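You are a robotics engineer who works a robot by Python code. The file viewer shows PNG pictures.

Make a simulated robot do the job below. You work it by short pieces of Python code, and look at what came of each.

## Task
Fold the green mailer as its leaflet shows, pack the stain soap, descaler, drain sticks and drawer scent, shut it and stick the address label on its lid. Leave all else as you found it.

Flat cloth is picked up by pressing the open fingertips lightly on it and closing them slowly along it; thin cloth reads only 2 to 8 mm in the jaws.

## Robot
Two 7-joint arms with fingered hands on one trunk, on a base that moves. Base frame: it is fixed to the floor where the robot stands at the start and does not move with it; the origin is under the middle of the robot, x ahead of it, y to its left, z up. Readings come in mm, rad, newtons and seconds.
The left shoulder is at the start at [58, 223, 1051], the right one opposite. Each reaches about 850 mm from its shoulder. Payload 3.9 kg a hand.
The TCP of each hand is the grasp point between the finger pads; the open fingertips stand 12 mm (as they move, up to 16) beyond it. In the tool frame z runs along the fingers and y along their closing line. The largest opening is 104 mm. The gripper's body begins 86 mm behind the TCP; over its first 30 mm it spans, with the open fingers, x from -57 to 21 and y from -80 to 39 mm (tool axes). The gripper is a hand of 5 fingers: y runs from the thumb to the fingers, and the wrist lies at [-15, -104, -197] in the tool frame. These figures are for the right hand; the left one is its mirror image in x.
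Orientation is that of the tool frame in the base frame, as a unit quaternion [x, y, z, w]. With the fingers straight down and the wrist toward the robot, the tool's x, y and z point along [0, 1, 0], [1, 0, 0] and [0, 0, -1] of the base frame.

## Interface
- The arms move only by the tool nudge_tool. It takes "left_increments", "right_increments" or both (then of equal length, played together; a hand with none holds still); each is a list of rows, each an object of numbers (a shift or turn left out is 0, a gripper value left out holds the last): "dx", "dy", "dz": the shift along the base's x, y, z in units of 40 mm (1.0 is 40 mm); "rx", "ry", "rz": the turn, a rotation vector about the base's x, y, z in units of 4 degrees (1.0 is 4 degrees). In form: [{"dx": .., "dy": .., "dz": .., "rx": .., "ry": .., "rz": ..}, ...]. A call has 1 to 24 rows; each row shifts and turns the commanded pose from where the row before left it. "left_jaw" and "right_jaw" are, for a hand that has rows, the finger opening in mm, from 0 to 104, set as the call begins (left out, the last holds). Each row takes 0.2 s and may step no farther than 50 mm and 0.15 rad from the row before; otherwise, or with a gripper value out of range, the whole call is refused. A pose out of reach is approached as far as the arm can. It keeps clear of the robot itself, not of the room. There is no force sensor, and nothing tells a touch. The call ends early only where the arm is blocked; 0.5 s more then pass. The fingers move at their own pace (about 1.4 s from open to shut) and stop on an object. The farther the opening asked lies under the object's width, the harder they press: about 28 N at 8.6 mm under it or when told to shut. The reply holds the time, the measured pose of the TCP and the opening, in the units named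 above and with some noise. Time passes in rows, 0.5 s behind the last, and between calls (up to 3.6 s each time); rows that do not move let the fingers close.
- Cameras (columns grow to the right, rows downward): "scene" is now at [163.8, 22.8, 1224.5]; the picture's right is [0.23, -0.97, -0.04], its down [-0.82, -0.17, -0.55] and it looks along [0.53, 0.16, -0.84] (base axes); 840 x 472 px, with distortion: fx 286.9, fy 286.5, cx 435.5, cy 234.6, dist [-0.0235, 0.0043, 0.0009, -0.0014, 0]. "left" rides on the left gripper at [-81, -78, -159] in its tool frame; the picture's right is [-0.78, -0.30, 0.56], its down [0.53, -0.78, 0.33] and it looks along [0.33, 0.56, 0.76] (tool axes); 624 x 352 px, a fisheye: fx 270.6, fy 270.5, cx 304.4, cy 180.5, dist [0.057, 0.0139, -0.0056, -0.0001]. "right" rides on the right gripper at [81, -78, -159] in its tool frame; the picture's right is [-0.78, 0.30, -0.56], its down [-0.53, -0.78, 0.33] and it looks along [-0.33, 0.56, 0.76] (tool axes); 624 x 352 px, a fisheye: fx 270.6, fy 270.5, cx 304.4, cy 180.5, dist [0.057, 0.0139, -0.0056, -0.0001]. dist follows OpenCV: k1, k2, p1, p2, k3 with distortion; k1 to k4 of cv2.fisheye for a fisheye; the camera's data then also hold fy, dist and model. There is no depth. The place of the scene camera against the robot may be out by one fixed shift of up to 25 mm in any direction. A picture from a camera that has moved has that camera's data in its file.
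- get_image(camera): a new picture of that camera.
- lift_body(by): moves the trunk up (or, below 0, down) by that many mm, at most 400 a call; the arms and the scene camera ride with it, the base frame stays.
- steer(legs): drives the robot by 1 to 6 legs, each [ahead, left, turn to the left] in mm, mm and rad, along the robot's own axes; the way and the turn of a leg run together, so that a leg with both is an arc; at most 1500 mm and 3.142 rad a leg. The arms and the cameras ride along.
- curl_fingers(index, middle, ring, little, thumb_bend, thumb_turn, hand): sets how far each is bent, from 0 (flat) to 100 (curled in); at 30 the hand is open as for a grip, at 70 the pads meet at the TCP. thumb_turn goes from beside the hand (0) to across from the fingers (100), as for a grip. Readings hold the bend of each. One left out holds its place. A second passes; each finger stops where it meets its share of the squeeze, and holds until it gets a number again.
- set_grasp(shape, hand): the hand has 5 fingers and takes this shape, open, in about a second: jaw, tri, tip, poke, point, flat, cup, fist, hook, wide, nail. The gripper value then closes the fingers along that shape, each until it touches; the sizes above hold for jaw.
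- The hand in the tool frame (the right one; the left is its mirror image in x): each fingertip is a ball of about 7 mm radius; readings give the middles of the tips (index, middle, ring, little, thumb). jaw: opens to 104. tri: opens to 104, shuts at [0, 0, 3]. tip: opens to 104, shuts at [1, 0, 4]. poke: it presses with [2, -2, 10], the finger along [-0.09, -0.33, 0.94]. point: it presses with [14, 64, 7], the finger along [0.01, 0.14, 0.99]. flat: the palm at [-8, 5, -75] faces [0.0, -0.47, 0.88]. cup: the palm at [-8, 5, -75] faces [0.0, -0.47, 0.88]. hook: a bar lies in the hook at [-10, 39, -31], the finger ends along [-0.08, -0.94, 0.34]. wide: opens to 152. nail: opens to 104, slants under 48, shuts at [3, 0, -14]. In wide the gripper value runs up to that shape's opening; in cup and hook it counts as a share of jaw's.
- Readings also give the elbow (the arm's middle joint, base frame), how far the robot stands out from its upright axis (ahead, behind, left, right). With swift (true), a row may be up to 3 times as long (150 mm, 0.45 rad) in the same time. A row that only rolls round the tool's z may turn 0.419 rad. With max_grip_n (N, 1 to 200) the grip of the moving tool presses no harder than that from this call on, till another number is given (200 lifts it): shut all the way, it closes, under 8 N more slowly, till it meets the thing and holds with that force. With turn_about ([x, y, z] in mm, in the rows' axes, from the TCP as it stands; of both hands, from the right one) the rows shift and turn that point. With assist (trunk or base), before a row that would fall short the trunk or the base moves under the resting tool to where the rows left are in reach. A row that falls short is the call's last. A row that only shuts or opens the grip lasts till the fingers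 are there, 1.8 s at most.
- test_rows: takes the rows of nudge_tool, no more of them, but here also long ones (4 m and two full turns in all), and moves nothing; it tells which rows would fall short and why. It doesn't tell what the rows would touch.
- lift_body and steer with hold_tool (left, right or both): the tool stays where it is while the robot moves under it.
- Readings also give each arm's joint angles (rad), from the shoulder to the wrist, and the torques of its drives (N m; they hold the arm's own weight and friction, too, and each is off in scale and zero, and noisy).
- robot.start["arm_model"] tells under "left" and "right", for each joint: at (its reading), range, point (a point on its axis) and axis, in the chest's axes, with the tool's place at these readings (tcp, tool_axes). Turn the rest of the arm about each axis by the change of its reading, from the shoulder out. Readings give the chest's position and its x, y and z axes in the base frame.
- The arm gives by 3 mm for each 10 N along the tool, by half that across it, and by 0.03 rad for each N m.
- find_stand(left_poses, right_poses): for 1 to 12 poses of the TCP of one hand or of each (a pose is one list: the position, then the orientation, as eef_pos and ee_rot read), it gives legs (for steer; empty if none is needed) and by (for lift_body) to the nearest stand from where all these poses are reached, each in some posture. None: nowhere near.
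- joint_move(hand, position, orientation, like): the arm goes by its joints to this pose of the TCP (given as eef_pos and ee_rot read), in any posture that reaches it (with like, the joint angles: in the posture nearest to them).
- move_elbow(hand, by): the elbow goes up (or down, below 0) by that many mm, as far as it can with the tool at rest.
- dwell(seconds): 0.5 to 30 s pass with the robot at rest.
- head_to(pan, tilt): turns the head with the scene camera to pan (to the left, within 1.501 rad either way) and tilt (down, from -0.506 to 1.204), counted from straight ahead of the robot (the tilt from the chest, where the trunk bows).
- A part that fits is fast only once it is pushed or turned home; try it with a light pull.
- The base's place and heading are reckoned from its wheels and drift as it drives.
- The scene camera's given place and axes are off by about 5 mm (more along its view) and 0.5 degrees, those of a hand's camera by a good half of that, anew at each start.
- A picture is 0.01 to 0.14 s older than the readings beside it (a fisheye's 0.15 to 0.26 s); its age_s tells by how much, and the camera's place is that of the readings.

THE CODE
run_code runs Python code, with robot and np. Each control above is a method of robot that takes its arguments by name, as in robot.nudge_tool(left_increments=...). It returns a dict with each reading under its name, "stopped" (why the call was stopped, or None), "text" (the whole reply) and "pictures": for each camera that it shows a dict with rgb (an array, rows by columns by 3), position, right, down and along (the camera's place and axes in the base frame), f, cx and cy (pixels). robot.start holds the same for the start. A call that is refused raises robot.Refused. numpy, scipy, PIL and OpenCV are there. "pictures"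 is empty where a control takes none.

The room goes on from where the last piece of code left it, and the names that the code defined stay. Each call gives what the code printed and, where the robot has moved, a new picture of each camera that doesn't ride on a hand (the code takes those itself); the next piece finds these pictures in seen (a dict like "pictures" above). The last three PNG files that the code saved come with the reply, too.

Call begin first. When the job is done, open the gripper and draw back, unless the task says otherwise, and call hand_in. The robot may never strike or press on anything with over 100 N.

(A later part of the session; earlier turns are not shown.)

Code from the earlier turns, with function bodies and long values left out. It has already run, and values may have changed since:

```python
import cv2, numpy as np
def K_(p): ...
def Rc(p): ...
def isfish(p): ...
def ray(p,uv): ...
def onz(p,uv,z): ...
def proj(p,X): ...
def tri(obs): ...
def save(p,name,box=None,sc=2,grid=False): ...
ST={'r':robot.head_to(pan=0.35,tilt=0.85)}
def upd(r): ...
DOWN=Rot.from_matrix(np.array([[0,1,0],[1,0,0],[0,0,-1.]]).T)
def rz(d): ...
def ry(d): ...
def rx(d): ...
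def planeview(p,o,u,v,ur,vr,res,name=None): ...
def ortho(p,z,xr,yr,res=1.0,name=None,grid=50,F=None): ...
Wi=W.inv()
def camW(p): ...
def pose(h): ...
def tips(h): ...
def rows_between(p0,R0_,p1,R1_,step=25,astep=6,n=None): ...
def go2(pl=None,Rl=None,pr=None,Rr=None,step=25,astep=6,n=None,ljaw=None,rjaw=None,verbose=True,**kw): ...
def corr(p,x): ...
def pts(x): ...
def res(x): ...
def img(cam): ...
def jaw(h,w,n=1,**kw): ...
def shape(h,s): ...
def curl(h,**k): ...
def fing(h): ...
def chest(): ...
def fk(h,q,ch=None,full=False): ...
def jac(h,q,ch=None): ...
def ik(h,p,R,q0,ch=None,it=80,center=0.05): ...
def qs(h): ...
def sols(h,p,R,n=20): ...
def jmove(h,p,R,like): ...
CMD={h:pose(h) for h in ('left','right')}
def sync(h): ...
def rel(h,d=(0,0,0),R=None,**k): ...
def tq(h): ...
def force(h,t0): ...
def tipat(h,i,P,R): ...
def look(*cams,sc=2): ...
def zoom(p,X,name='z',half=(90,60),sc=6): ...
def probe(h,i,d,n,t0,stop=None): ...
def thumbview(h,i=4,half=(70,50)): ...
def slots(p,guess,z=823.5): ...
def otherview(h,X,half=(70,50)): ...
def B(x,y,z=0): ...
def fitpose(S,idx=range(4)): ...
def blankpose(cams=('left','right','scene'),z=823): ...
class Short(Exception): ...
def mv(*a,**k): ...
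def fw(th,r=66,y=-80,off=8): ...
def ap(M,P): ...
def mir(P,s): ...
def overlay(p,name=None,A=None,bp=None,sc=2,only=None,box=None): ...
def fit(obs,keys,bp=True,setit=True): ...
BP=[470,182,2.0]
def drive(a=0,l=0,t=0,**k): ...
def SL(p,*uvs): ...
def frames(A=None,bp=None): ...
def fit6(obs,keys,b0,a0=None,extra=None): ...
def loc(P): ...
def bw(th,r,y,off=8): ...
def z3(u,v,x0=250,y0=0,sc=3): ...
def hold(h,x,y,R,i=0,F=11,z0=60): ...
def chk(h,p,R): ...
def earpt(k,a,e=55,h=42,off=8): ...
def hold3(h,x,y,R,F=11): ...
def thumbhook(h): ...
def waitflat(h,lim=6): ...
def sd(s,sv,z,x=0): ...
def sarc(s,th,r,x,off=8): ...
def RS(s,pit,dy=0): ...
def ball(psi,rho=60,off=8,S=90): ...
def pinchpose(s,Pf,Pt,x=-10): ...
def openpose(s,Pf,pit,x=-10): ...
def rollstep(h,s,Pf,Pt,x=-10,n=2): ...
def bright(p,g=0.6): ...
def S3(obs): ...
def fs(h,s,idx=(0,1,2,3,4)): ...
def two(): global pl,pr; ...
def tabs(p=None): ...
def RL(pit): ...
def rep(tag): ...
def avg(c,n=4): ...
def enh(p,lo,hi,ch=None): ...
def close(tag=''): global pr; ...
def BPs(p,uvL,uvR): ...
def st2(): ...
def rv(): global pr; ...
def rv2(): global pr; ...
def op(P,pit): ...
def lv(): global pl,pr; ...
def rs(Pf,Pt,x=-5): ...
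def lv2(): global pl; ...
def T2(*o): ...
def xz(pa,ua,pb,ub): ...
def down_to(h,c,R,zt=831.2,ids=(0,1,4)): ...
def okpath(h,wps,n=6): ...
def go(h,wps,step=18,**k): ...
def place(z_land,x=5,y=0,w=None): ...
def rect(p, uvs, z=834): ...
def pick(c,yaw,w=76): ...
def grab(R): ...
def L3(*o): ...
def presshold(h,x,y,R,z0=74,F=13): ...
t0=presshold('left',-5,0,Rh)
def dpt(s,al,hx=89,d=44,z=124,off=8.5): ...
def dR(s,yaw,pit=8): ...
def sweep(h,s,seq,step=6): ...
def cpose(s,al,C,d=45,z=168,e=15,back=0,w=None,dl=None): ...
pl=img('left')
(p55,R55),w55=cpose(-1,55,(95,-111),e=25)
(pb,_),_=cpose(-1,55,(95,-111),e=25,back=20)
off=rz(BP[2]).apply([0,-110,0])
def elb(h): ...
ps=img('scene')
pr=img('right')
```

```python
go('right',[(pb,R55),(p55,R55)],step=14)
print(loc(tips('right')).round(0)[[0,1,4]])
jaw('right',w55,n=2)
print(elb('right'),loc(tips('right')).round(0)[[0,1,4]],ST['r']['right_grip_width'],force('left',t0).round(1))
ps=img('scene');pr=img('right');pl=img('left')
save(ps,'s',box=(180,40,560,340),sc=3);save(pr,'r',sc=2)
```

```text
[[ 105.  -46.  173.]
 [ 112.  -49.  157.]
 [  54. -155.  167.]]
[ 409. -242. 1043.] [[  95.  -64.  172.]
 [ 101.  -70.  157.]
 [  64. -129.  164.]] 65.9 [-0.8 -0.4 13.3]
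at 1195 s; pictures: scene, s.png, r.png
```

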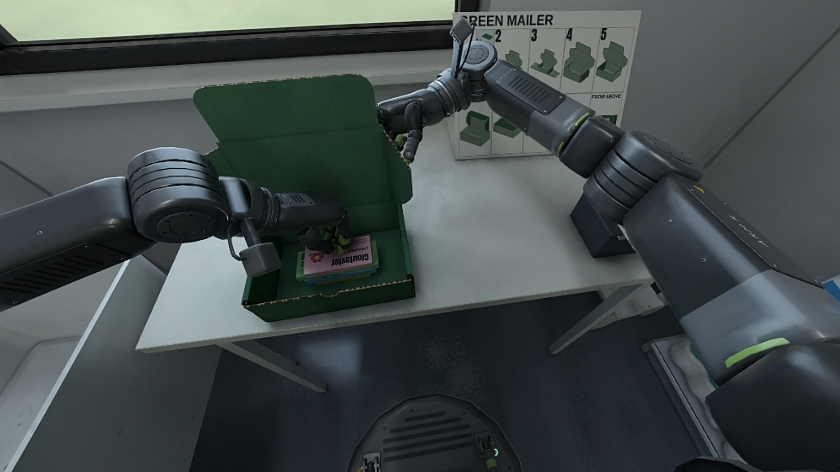

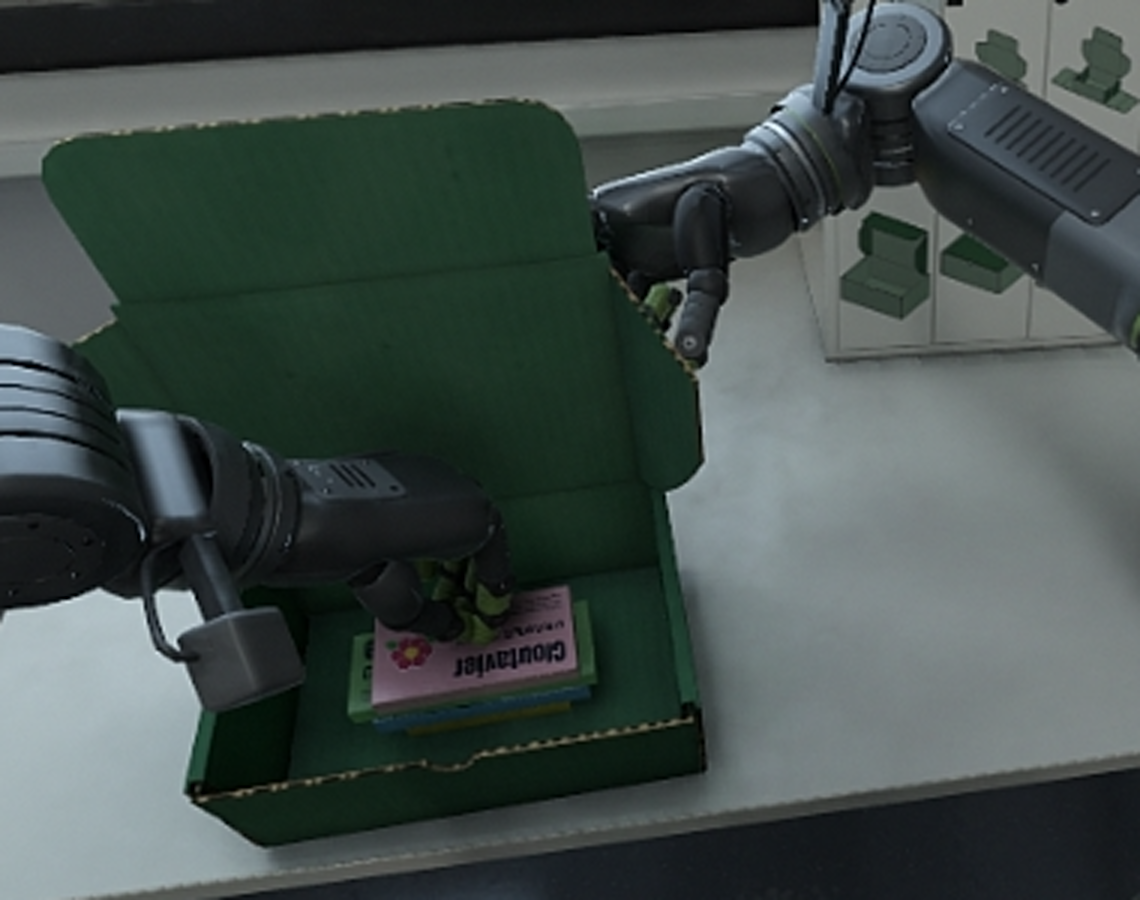

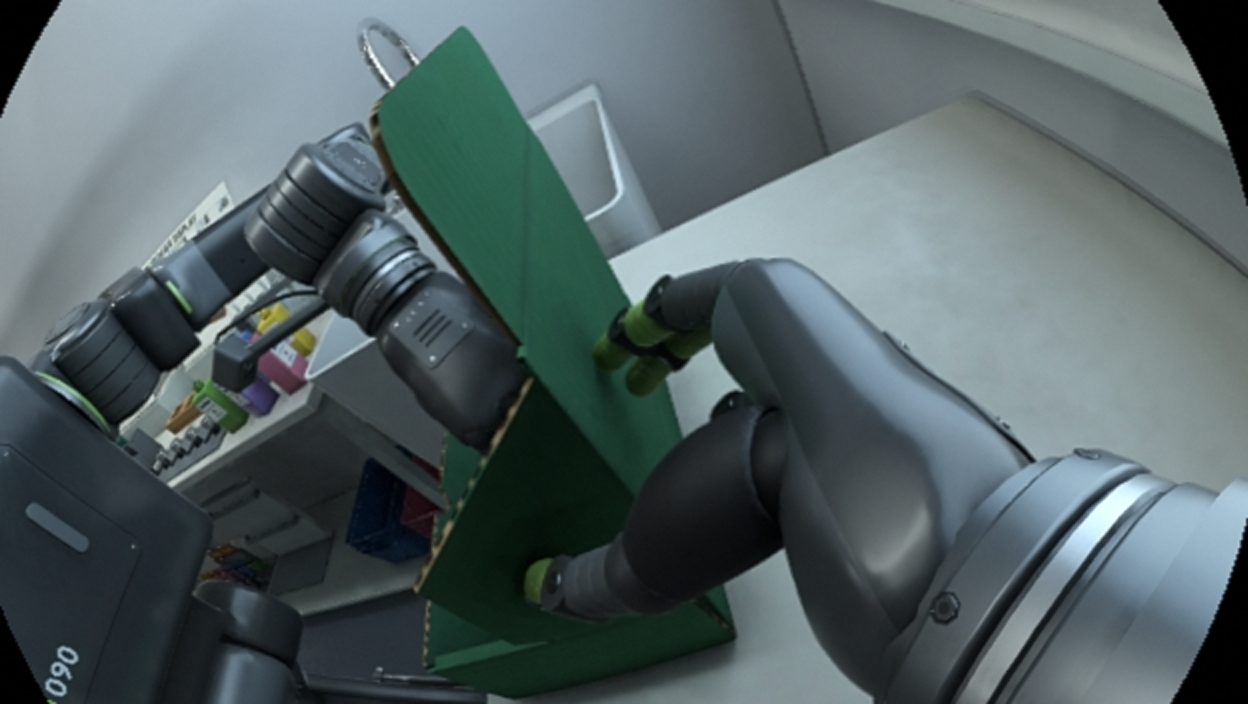

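```python
upd(robot.dwell(seconds=0.5));print(ST['r']['right_fingertips'],ST['r']['right_grip_width'],ST['r']['right_bend'])
for al in (80,95,105):
    (p,R),w=cpose(-1,al,(90,-111),e=25)
    go('right',[(p,R)],step=6,rjaw=w+6)
    print(al,round(w+6),ST['r']['right_grip_width'],elb('right'),loc(tips('right')).round(0)[[0,1,4]].tolist(),ST['r']['right_fingertips'][0],ST['r']['right_fingertips'][4],force('left',t0).round(1))
ps=img('scene');pr=img('right');pl=img('left')
save(ps,'s',box=(180,40,560,340),sc=3);save(pr,'r',sc=2)
```

```text
[[7.9, 24.4, 3.8], [-9.8, 20.8, 2.8], [-25.6, -6.8, -63.5], [-36.1, -6.9, -67.5], [0.2, -23.8, 2.1]] 35.1 [57.0, 59.0, 100.0, 100.0, 56.0, 100.0]
80 71 72.2 [ 385. -298. 1025.] [[93.0, -59.0, 175.0], [100.0, -63.0, 159.0], [41.0, -132.0, 166.0]] [9.8, 41.6, 4.2] [-0.9, -48.1, 2.3] [-0.8 -0.  13.5]
95 65 63.0 [ 373. -322. 1027.] [[95.0, -62.0, 174.0], [101.0, -67.0, 157.0], [42.0, -117.0, 166.0]] [9.3, 36.8, 3.7] [-0.1, -39.0, 2.8] [-0.4  0.5 13.4]
105 60 58.1 [ 365. -335. 1026.] [[95.0, -60.0, 174.0], [99.0, -66.0, 158.0], [41.0, -108.0, 165.0]] [9.0, 35.0, 3.5] [-1.3, -37.3, 3.1] [-0.1  0.  12.8]
at 1198 s; pictures: scene, s.png, r.png
```

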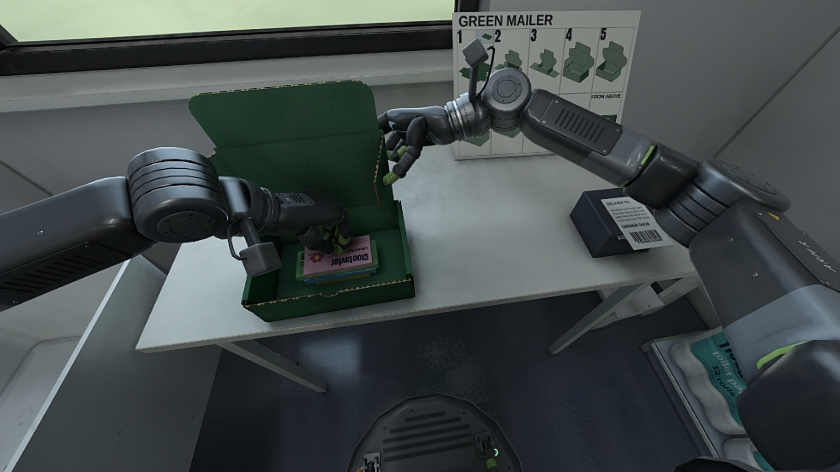

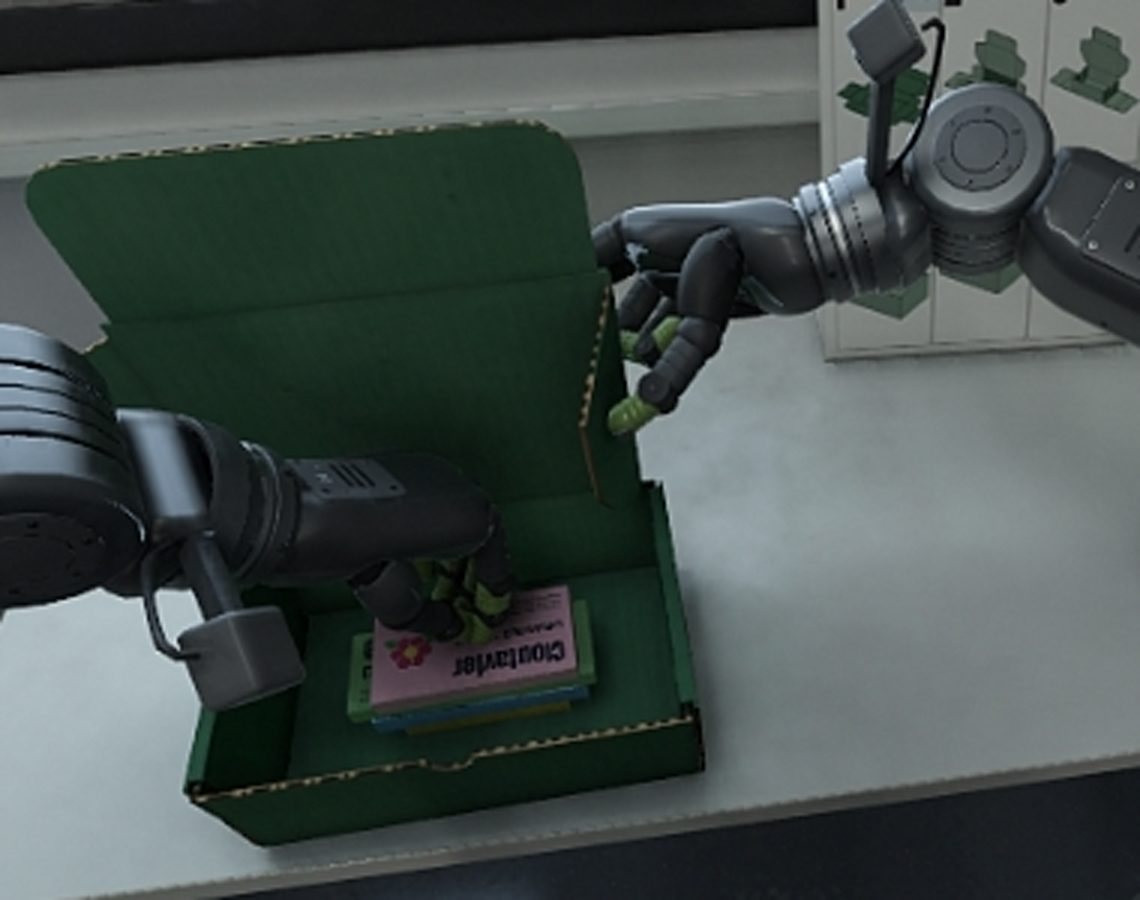

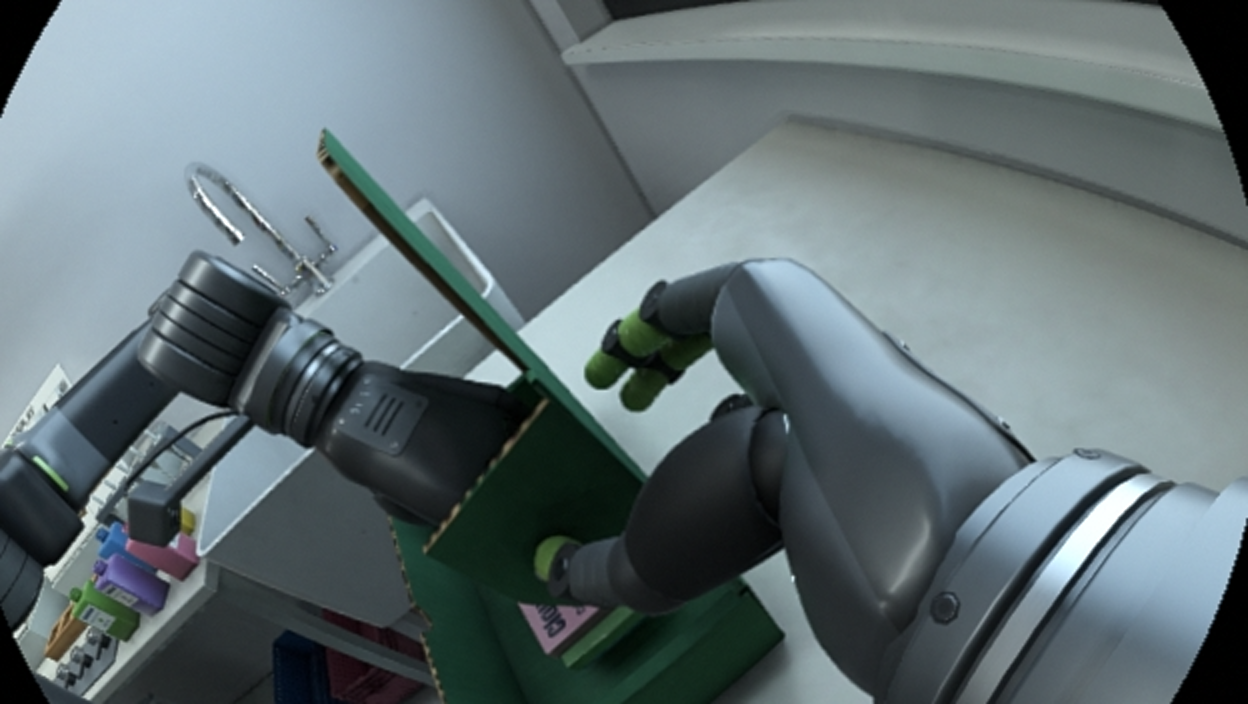

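```python
for al in (118,130,142):
    (p,R),w=cpose(-1,al,(87,-111),e=25)
    go('right',[(p,R)],step=6,rjaw=w+2)
    print(al,round(w+2),ST['r']['right_grip_width'],elb('right'),loc(tips('right')).round(0)[[0,1,4]].tolist(),force('left',t0).round(1))
upd(robot.dwell(seconds=0.5));print(ST['r']['right_grip_width'],loc(tips('right')).round(0)[[0,1,4]].tolist())
ps=img('scene');pr=img('right');pl=img('left')
save(ps,'s',box=(180,40,560,340),sc=3);save(pr,'r',sc=2);save(pl,'l',sc=2)
```

```text
118 48 50.2 [ 355. -351. 1035.] [[91.0, -61.0, 175.0], [94.0, -66.0, 159.0], [39.0, -98.0, 167.0]] [-0.5  0.5 13.7]
130 41 39.2 [ 353. -360. 1046.] [[90.0, -60.0, 175.0], [94.0, -69.0, 158.0], [44.0, -87.0, 166.0]] [ 0.3 -0.2 12.5]
142 33 30.9 [ 351. -369. 1073.] [[91.0, -61.0, 172.0], [92.0, -69.0, 157.0], [47.0, -80.0, 165.0]] [-0.1  0.3 12.5]
30.5 [[91.0, -61.0, 172.0], [93.0, -67.0, 157.0], [47.0, -80.0, 164.0]]
at 1202 s; pictures: scene, s.png, r.png, l.png
```

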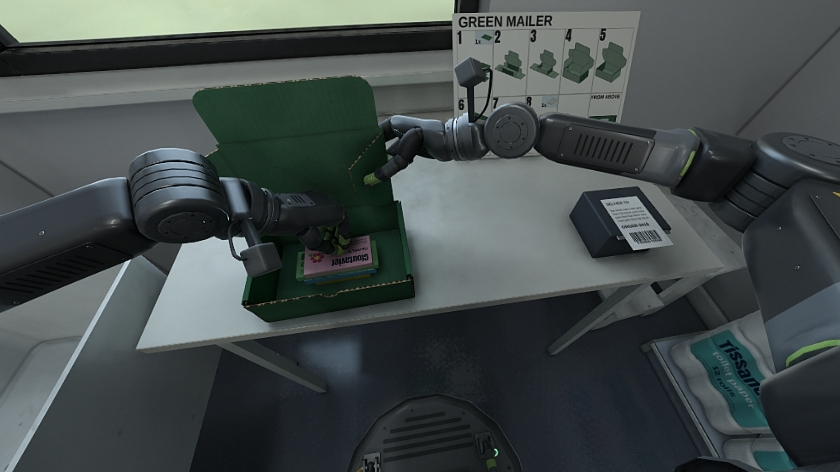

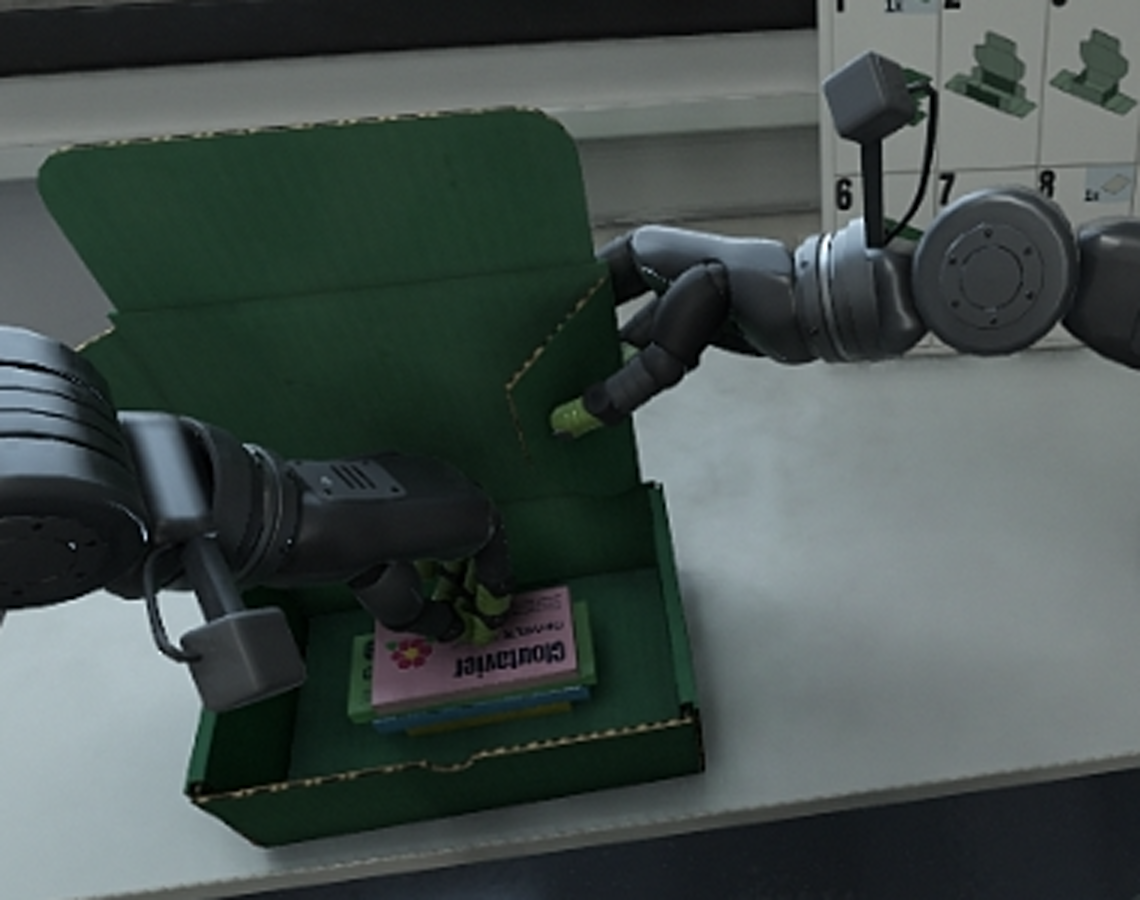

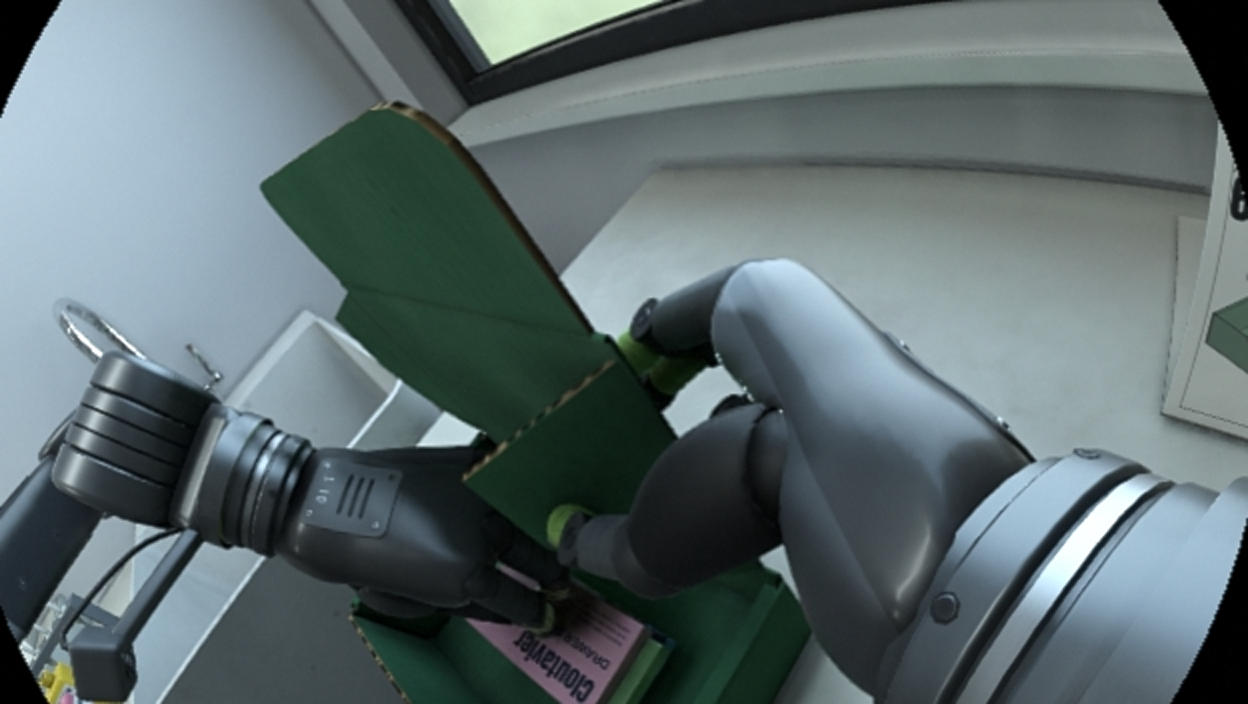

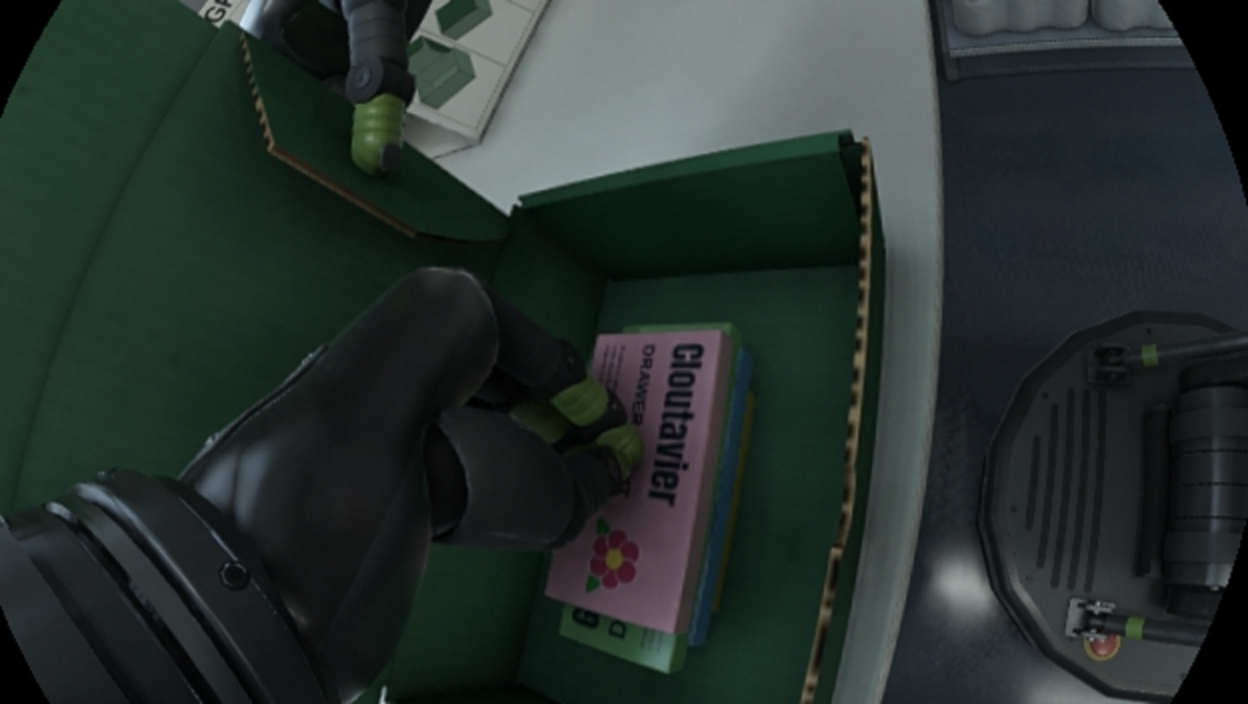

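```python
a=L3((ps,(180+607/3,40+278/3)),(pr,(306,181)),(pl,(121,16)));b=L3((ps,(180+507/3,40+388/3)),(pr,(234,238)),(pl,(135,74)))
print(a,b, np.degrees(np.arctan2(a[0][0]-b[0][0],-(b[0][1]-a[0][1]))))
for al in (125,105,85):
    (p,R),w=cpose(-1,al,(90,-111),e=25)
    go('right',[(p,R)],step=8,rjaw=w+8)
jaw('right',95,n=3)
print(ST['r']['right_grip_width'],loc(tips('right')).round(0)[[0,1,4]].tolist())
ps=img('scene');pr=img('right');pl=img('left')
save(ps,'s',box=(180,40,560,340),sc=3);save(pr,'r',sc=2);save(pl,'l',sc=2)
```

```text
([81.6, -107.7, 218.3], [1.6, 1.5, 0.7]) ([39.2, -55.7, 194.4], [0.9, 0.9, 0.3]) 140.80672690553158
95.8 [[103.0, -48.0, 173.0], [109.0, -54.0, 156.0], [33.0, -133.0, 165.0]]
at 1206 s; pictures: scene, s.png, r.png, l.png
```

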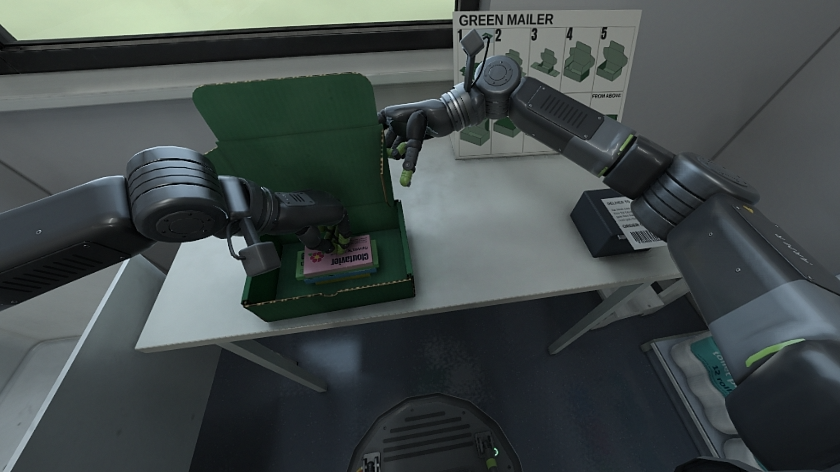

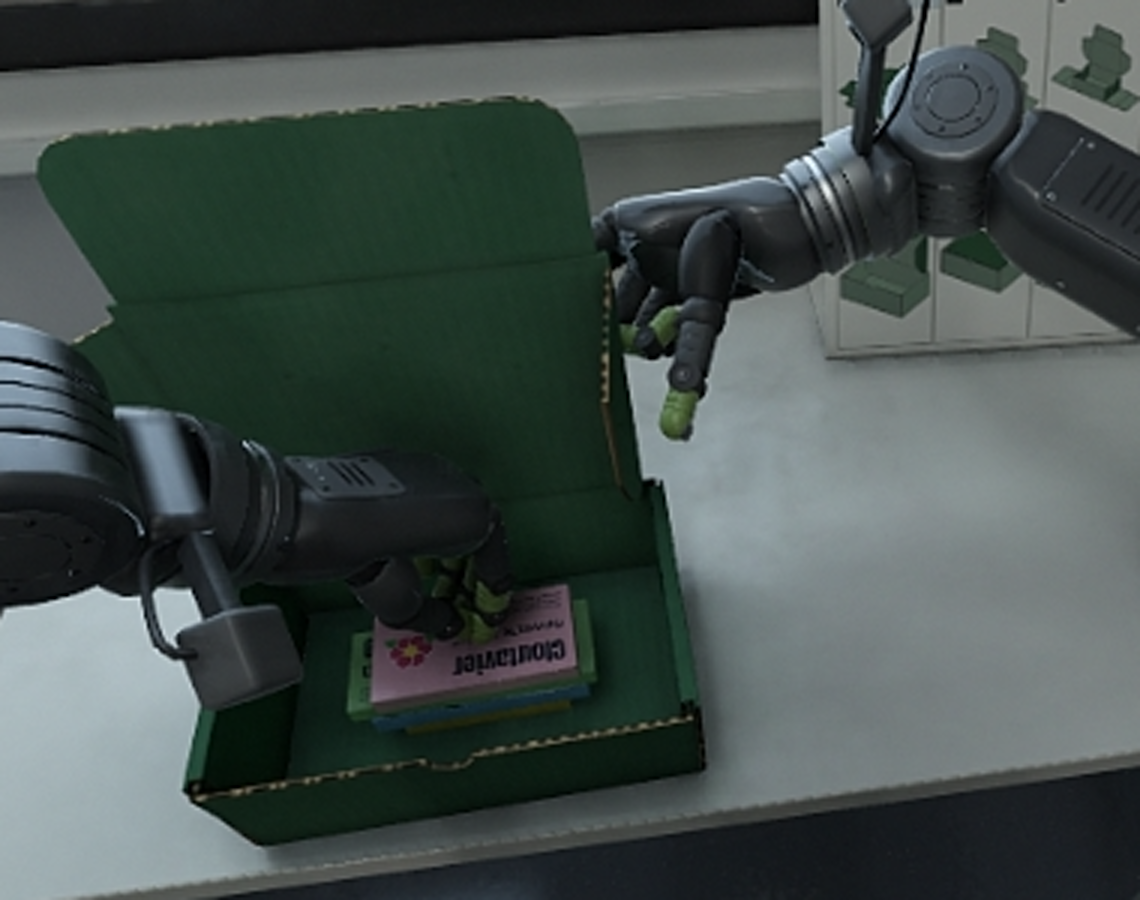

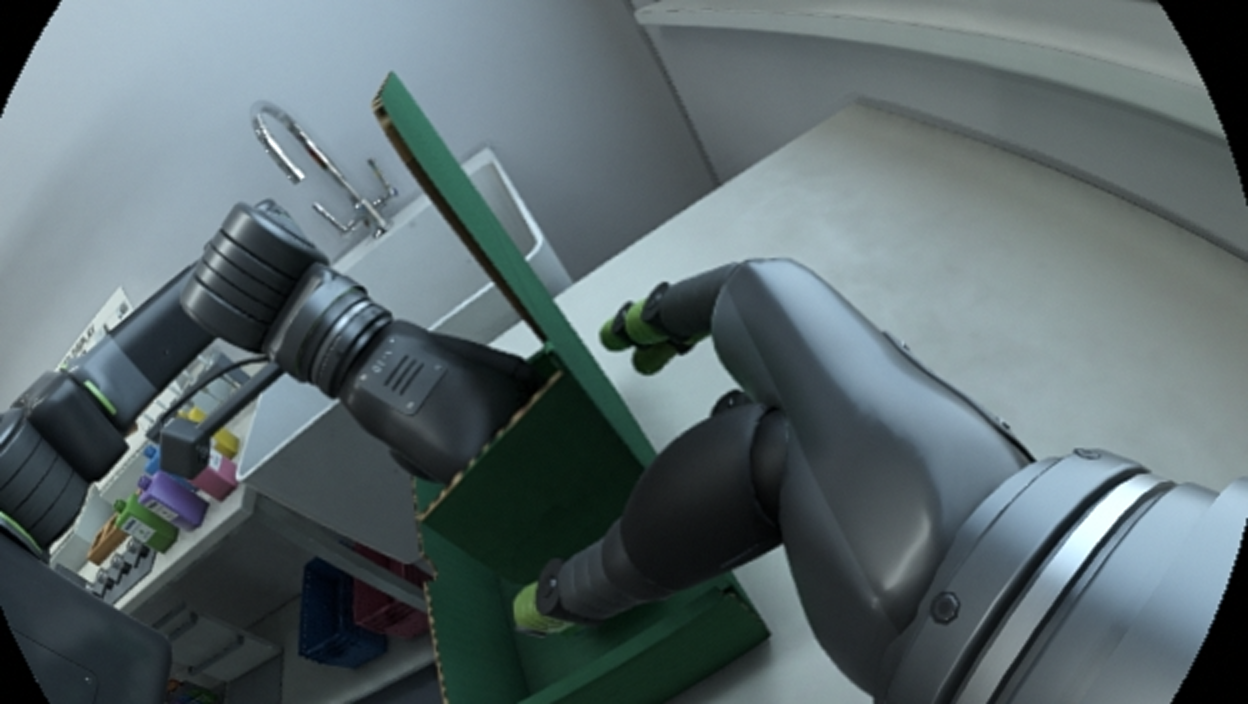

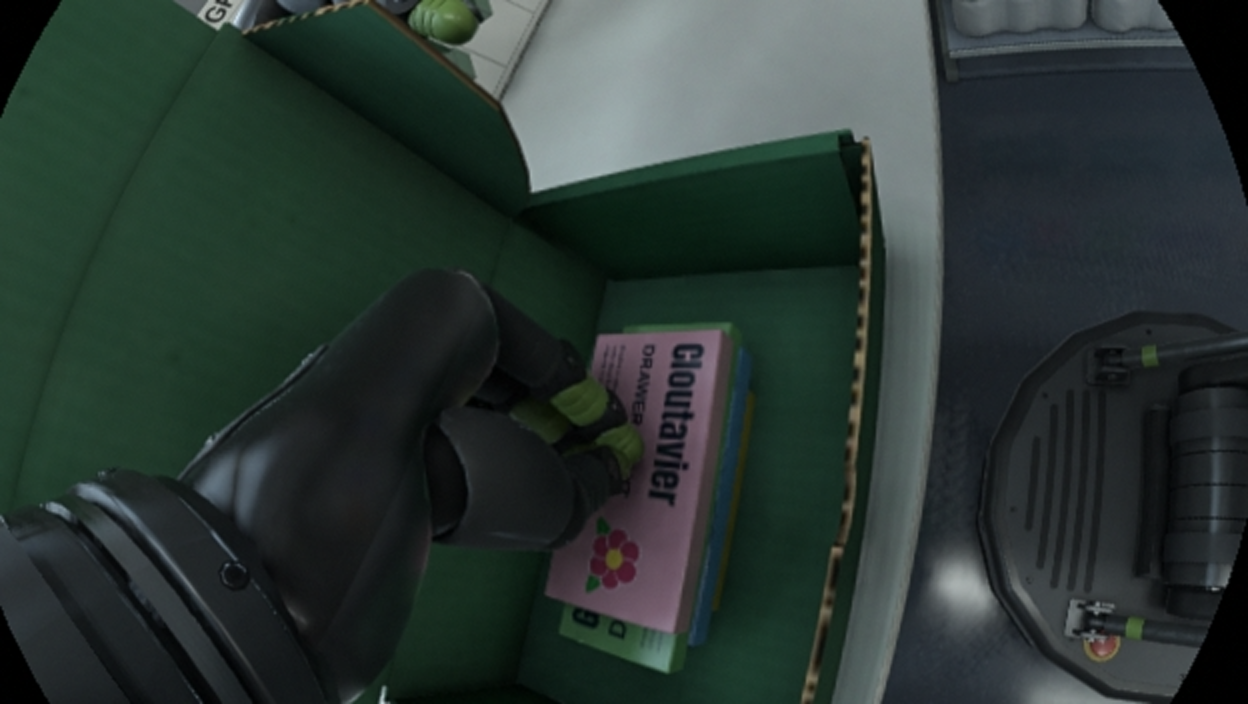

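```python
print('DR top',L3((ps,(180+604/3,40+402/3)),(pr,(212.5,259.5)),(pl,(184,1.5))),'lid corner',L3((ps,(180+608/3,40+268/3)),(pr,(282,184)),(pl,(121,16))))
pr1=pr
p,R=CMD['right']
go('right',[(p+rz(BP[2]).apply([12,-30,0]),R),(p+rz(BP[2]).apply([15,-130,10]),R)],step=14,rjaw=104)
pr2=img('right');save(pr2,'r',sc=2)
print(ST['r']['stands out'],elb('right'),elb('left'))
```

```text
DR top ([15.9, -98.4, 196.2], [0.8, 1.1, 1.4]) lid corner ([84.3, -108.5, 218.9], [1.1, 1.5, 1.0])
[626.0, 402.0, 548.0, 488.0] [ 352. -360. 1039.] [ 290.  533. 1061.]
at 1209 s; pictures: scene, r.png
```

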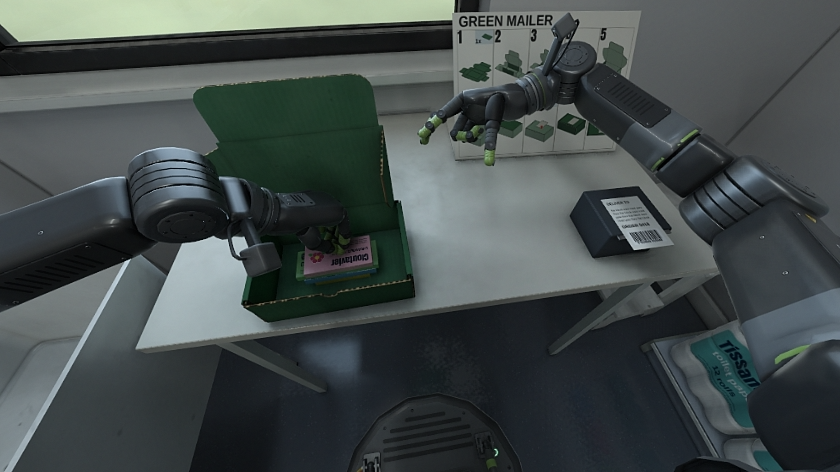

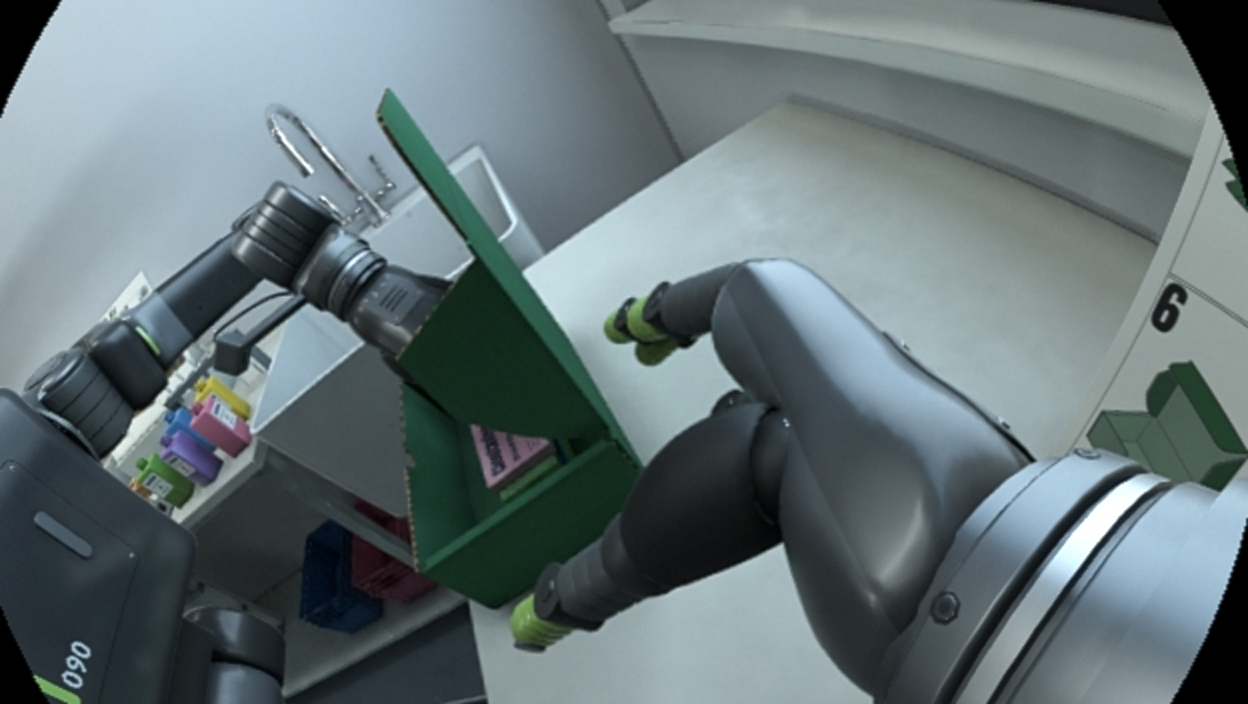

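```python
upd(robot.head_to(pan=1.1,tilt=0.55));pa=img('scene');save(pa,'a',sc=2)
upd(robot.head_to(pan=1.1,tilt=1.15));pa2=img('scene');save(pa2,'a2',sc=2)
upd(robot.head_to(pan=0.1,tilt=0.85))
```

```text
at 1214 s; pictures: scene, a.png, a2.png
```

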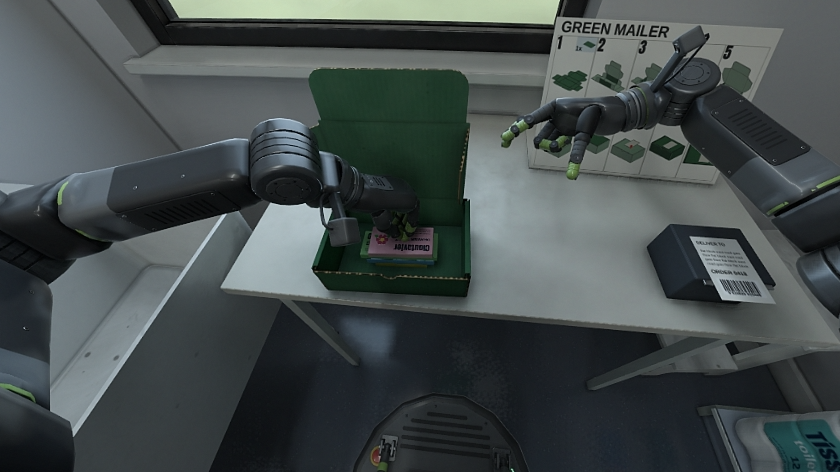

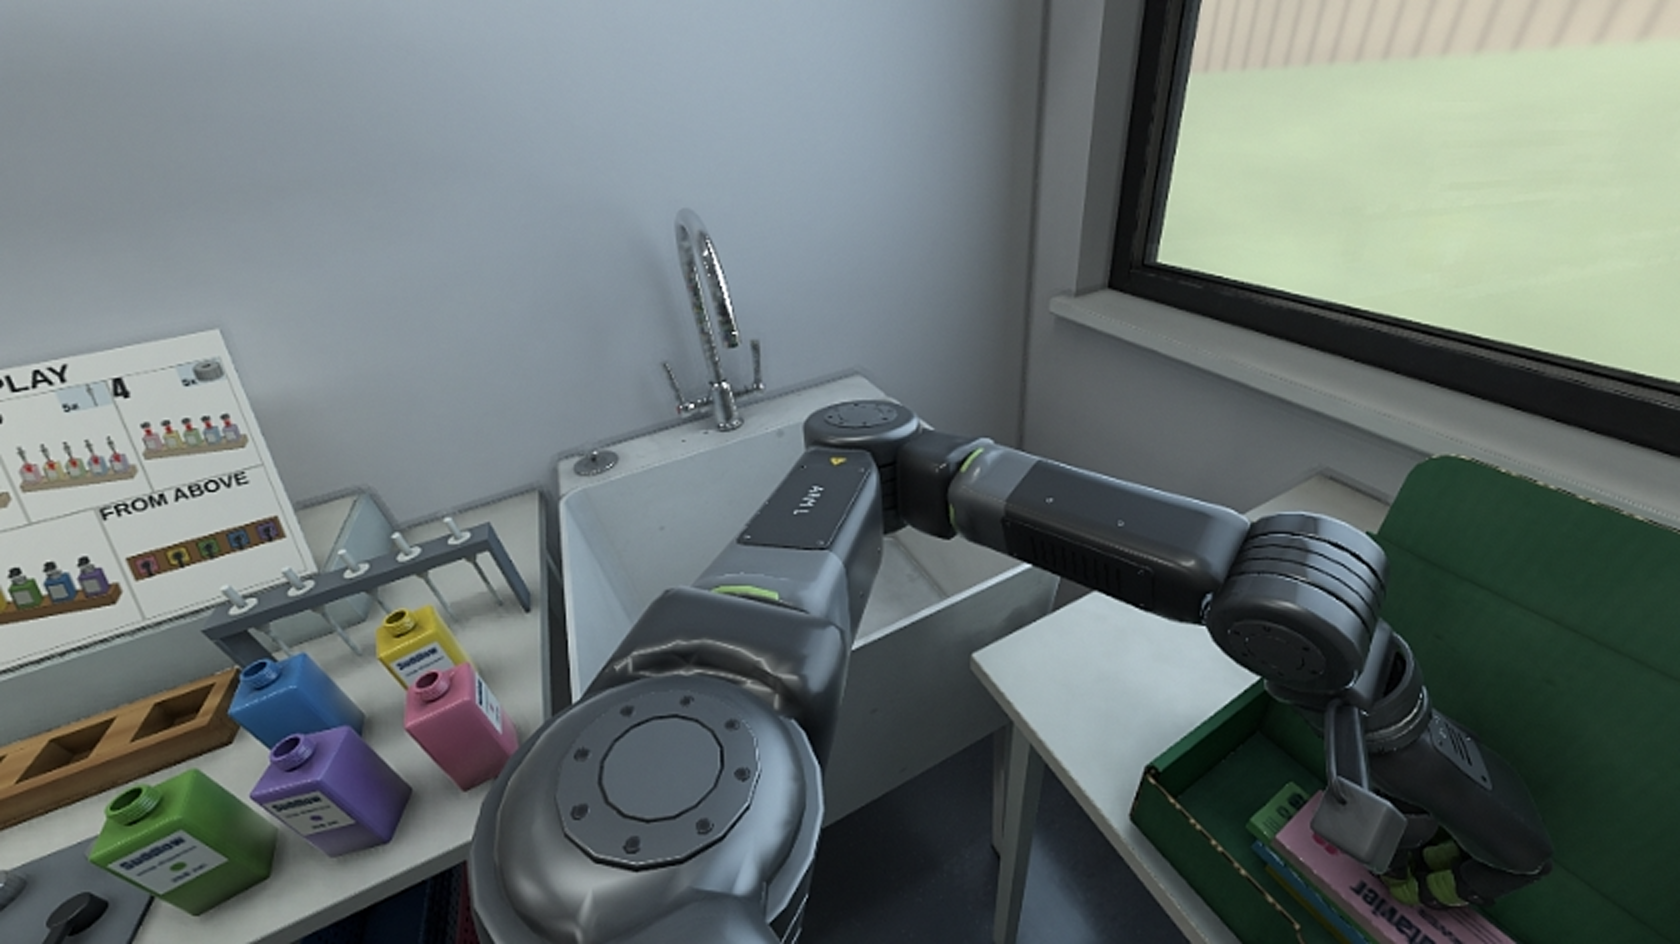

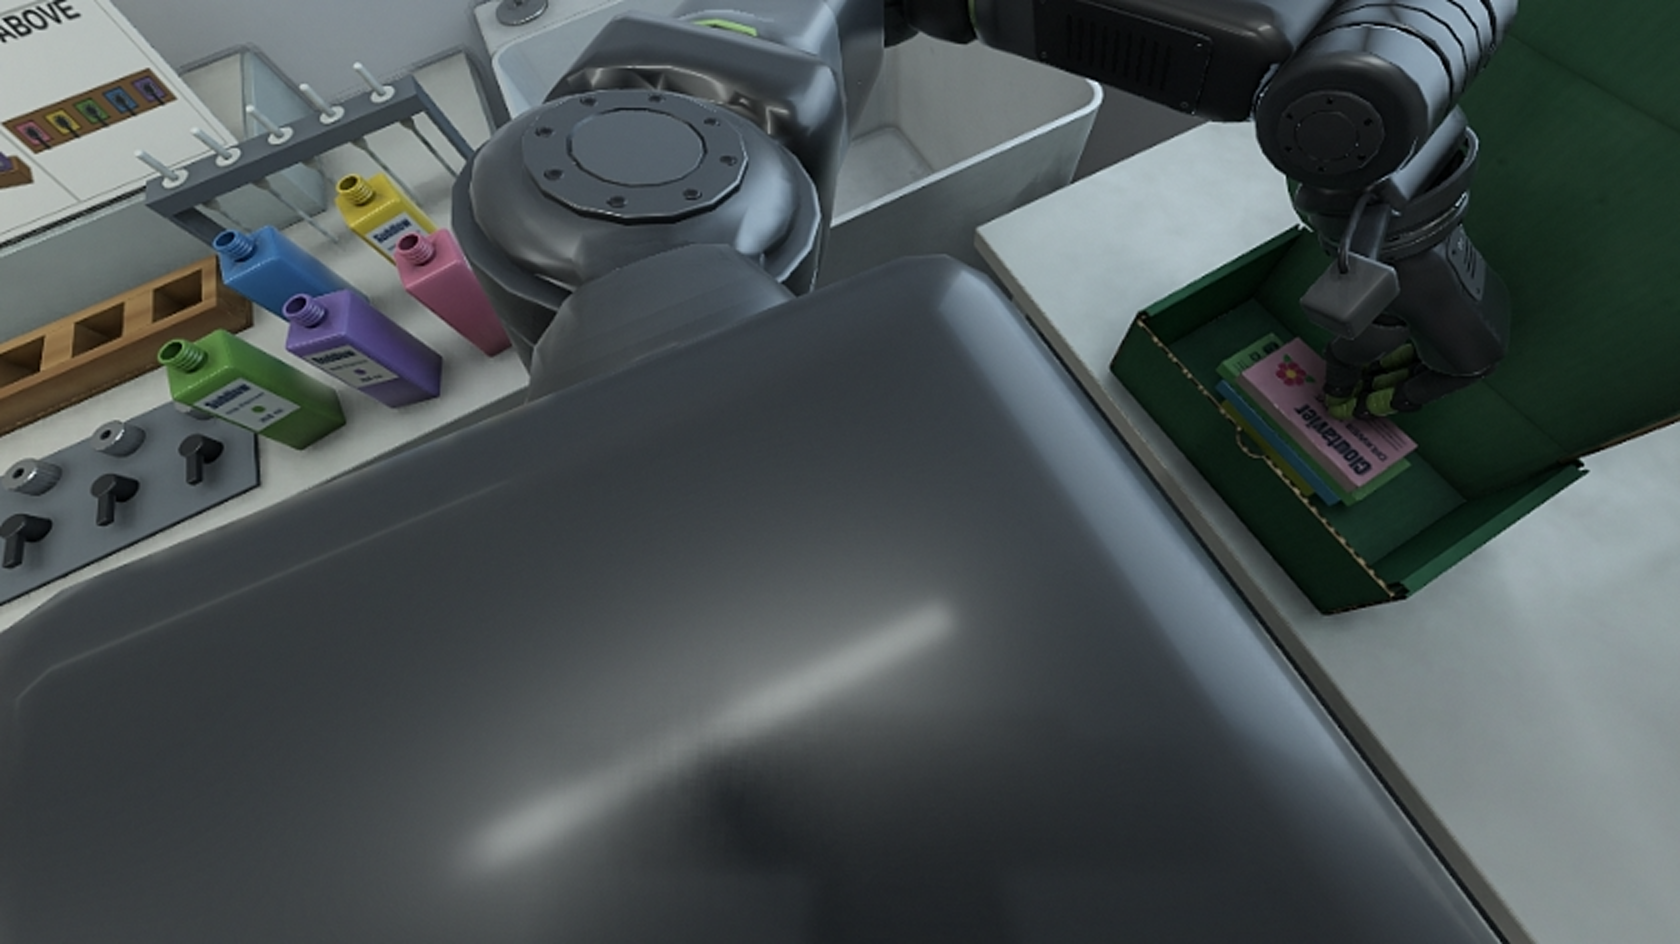

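```python
print(tri([(pa,(366.5,172)),(pr2,(155,87.5))]))
def thumbpose(s,al,C,Rr,wv,d=48,z=165):
    a=np.radians(al);u=np.array([-np.sin(a),s*np.cos(a)]);n=np.array([np.cos(a),s*np.sin(a)])
    Pt=np.array(C,float)+d*u+9*n
    return (B(Pt[0],Pt[1],z)-Rr.apply([0,-(wv/2+8),2.5]),Rr)
(pL,RL65),_=cpose(1,65,(85,111),e=25)
qm=np.array([1.518,0.429,-1.349,0.731,2.588,-1.712,-0.321])
print(qs('left'),qs('right'))
for sh in ([0,0,0],[50,80,0],[60,130,0]):
    print(sh)
    q=qs('left')
    for nm,(p,R) in [('pre',thumbpose(1,-20,(92,111),RL65,80)),('10',thumbpose(1,10,(90,111),RL65,80)),('65',(pL,RL65)),('100',cpose(1,100,(87,111),e=25)[0]),('142',cpose(1,142,(87,111),e=25)[0])]:
        q,e,m,PP=ik('left',p-np.array(sh),R,q);print(nm,q.round(2),round(e,1),round(m,2),(PP[3]+sh).round(0),(PP[5]+sh).round(0))
```

```text
(array([ 274.708,  859.727, 1063.866]), [1.4, 1.4])
[ 1.379  0.96  -1.349  2.21   1.21  -1.035  0.37 ] [ 1.349  0.672 -1.129  1.189  2.438 -1.367 -0.059]
[0, 0, 0]
pre [ 1.49  0.39 -0.68  0.21  1.91 -2.01 -0.47] 26.6 0.0 [ 408.  378. 1092.] [ 691.  483. 1059.]
10 [ 1.35  0.57 -0.8   0.63  2.17 -1.94 -0.29] 0.0 0.06 [ 369.  445. 1037.] [ 668.  489. 1058.]
65 [ 1.16  0.72 -0.71  1.07  2.25 -1.79 -0.11] 0.0 0.22 [ 326.  485. 1003.] [ 623.  469. 1061.]
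100 [ 0.88  0.78 -0.38  1.41  2.08 -1.53  0.16] 0.0 0.48 [276. 504. 957.] [ 559.  475. 1061.]
142 [ 0.6   0.81 -0.15  1.76  1.83 -1.22  0.49] 0.0 0.76 [224. 513. 922.] [ 487.  457. 1061.]
[50, 80, 0]
pre [ 1.18  0.58 -0.7   1.05  2.16 -1.71 -0.06] 0.0 0.3 [401. 527. 994.] [ 695.  483. 1058.]
10 [ 1.1   0.65 -0.66  1.21  2.18 -1.68  0.  ] 0.0 0.33 [380. 547. 981.] [ 668.  489. 1058.]
65 [ 0.97  0.7  -0.58  1.48  2.17 -1.59  0.12] 0.0 0.42 [353. 562. 960.] [ 623.  469. 1061.]
100 [ 0.73  0.75 -0.35  1.76  1.98 -1.35  0.37] 0.0 0.66 [307. 575. 926.] [ 559.  475. 1061.]
142 [ 0.54  0.83 -0.26  2.06  1.68 -1.02  0.74] 0.0 0.45 [260. 596. 917.] [ 487.  457. 1061.]
[60, 130, 0]
pre [ 1.13  0.53 -0.68  1.18  2.11 -1.62  0.04] 0.0 0.39 [413. 562. 978.] [ 695.  483. 1058.]
10 [ 1.06  0.59 -0.64  1.33  2.12 -1.59  0.09] 0.0 0.42 [394. 580. 965.] [ 668.  489. 1058.]
65 [ 0.95  0.63 -0.58  1.57  2.1  -1.5   0.21] 0.0 0.5 [371. 592. 946.] [ 623.  469. 1061.]
100 [ 0.75  0.69 -0.43  1.85  1.89 -1.26  0.47] 0.0 0.66 [328. 610. 919.] [ 559.  475. 1061.]
142 [ 0.63  0.81 -0.44  2.14  1.53 -0.92  0.91] 0.0 0.37 [289. 640. 922.] [ 487.  457. 1061.]
at 1214 s; pictures: none, as the robot has not moved
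```

```python
p,R=CMD['left']
go('left',[(p+[0,0,14],R),(p+[-25,5,40],R),(p+[-35,30,130],R),(p+[-20,160,150],R)],step=16)
Rr35=rz(BP[2]+35)*DOWN
print(okpath('right',[(B(-10,-330,215),rz(BP[2]+80)*DOWN)]))
go('right',[(B(-10,-330,215),rz(BP[2]+80)*DOWN)],step=20)
print(elb('left'),elb('right'))
drive(a=50,l=80)
ps=img('scene');save(ps,'s',sc=2)
print(loc(pose('left')[0]),loc(pose('right')[0]),elb('left'),elb('right'))
```

```text
(np.True_, np.float64(0.0), np.float64(0.43))
[ 173.  594. 1112.] [ 267. -448. 1100.]
None [110.875 129.79    0.   ] 0.36
[ 40.325 233.728 205.5  ] [  39.801 -247.446  211.6  ] [ 223.  675. 1111.] [ 316. -367. 1103.]
at 1224 s; pictures: scene, s.png
```

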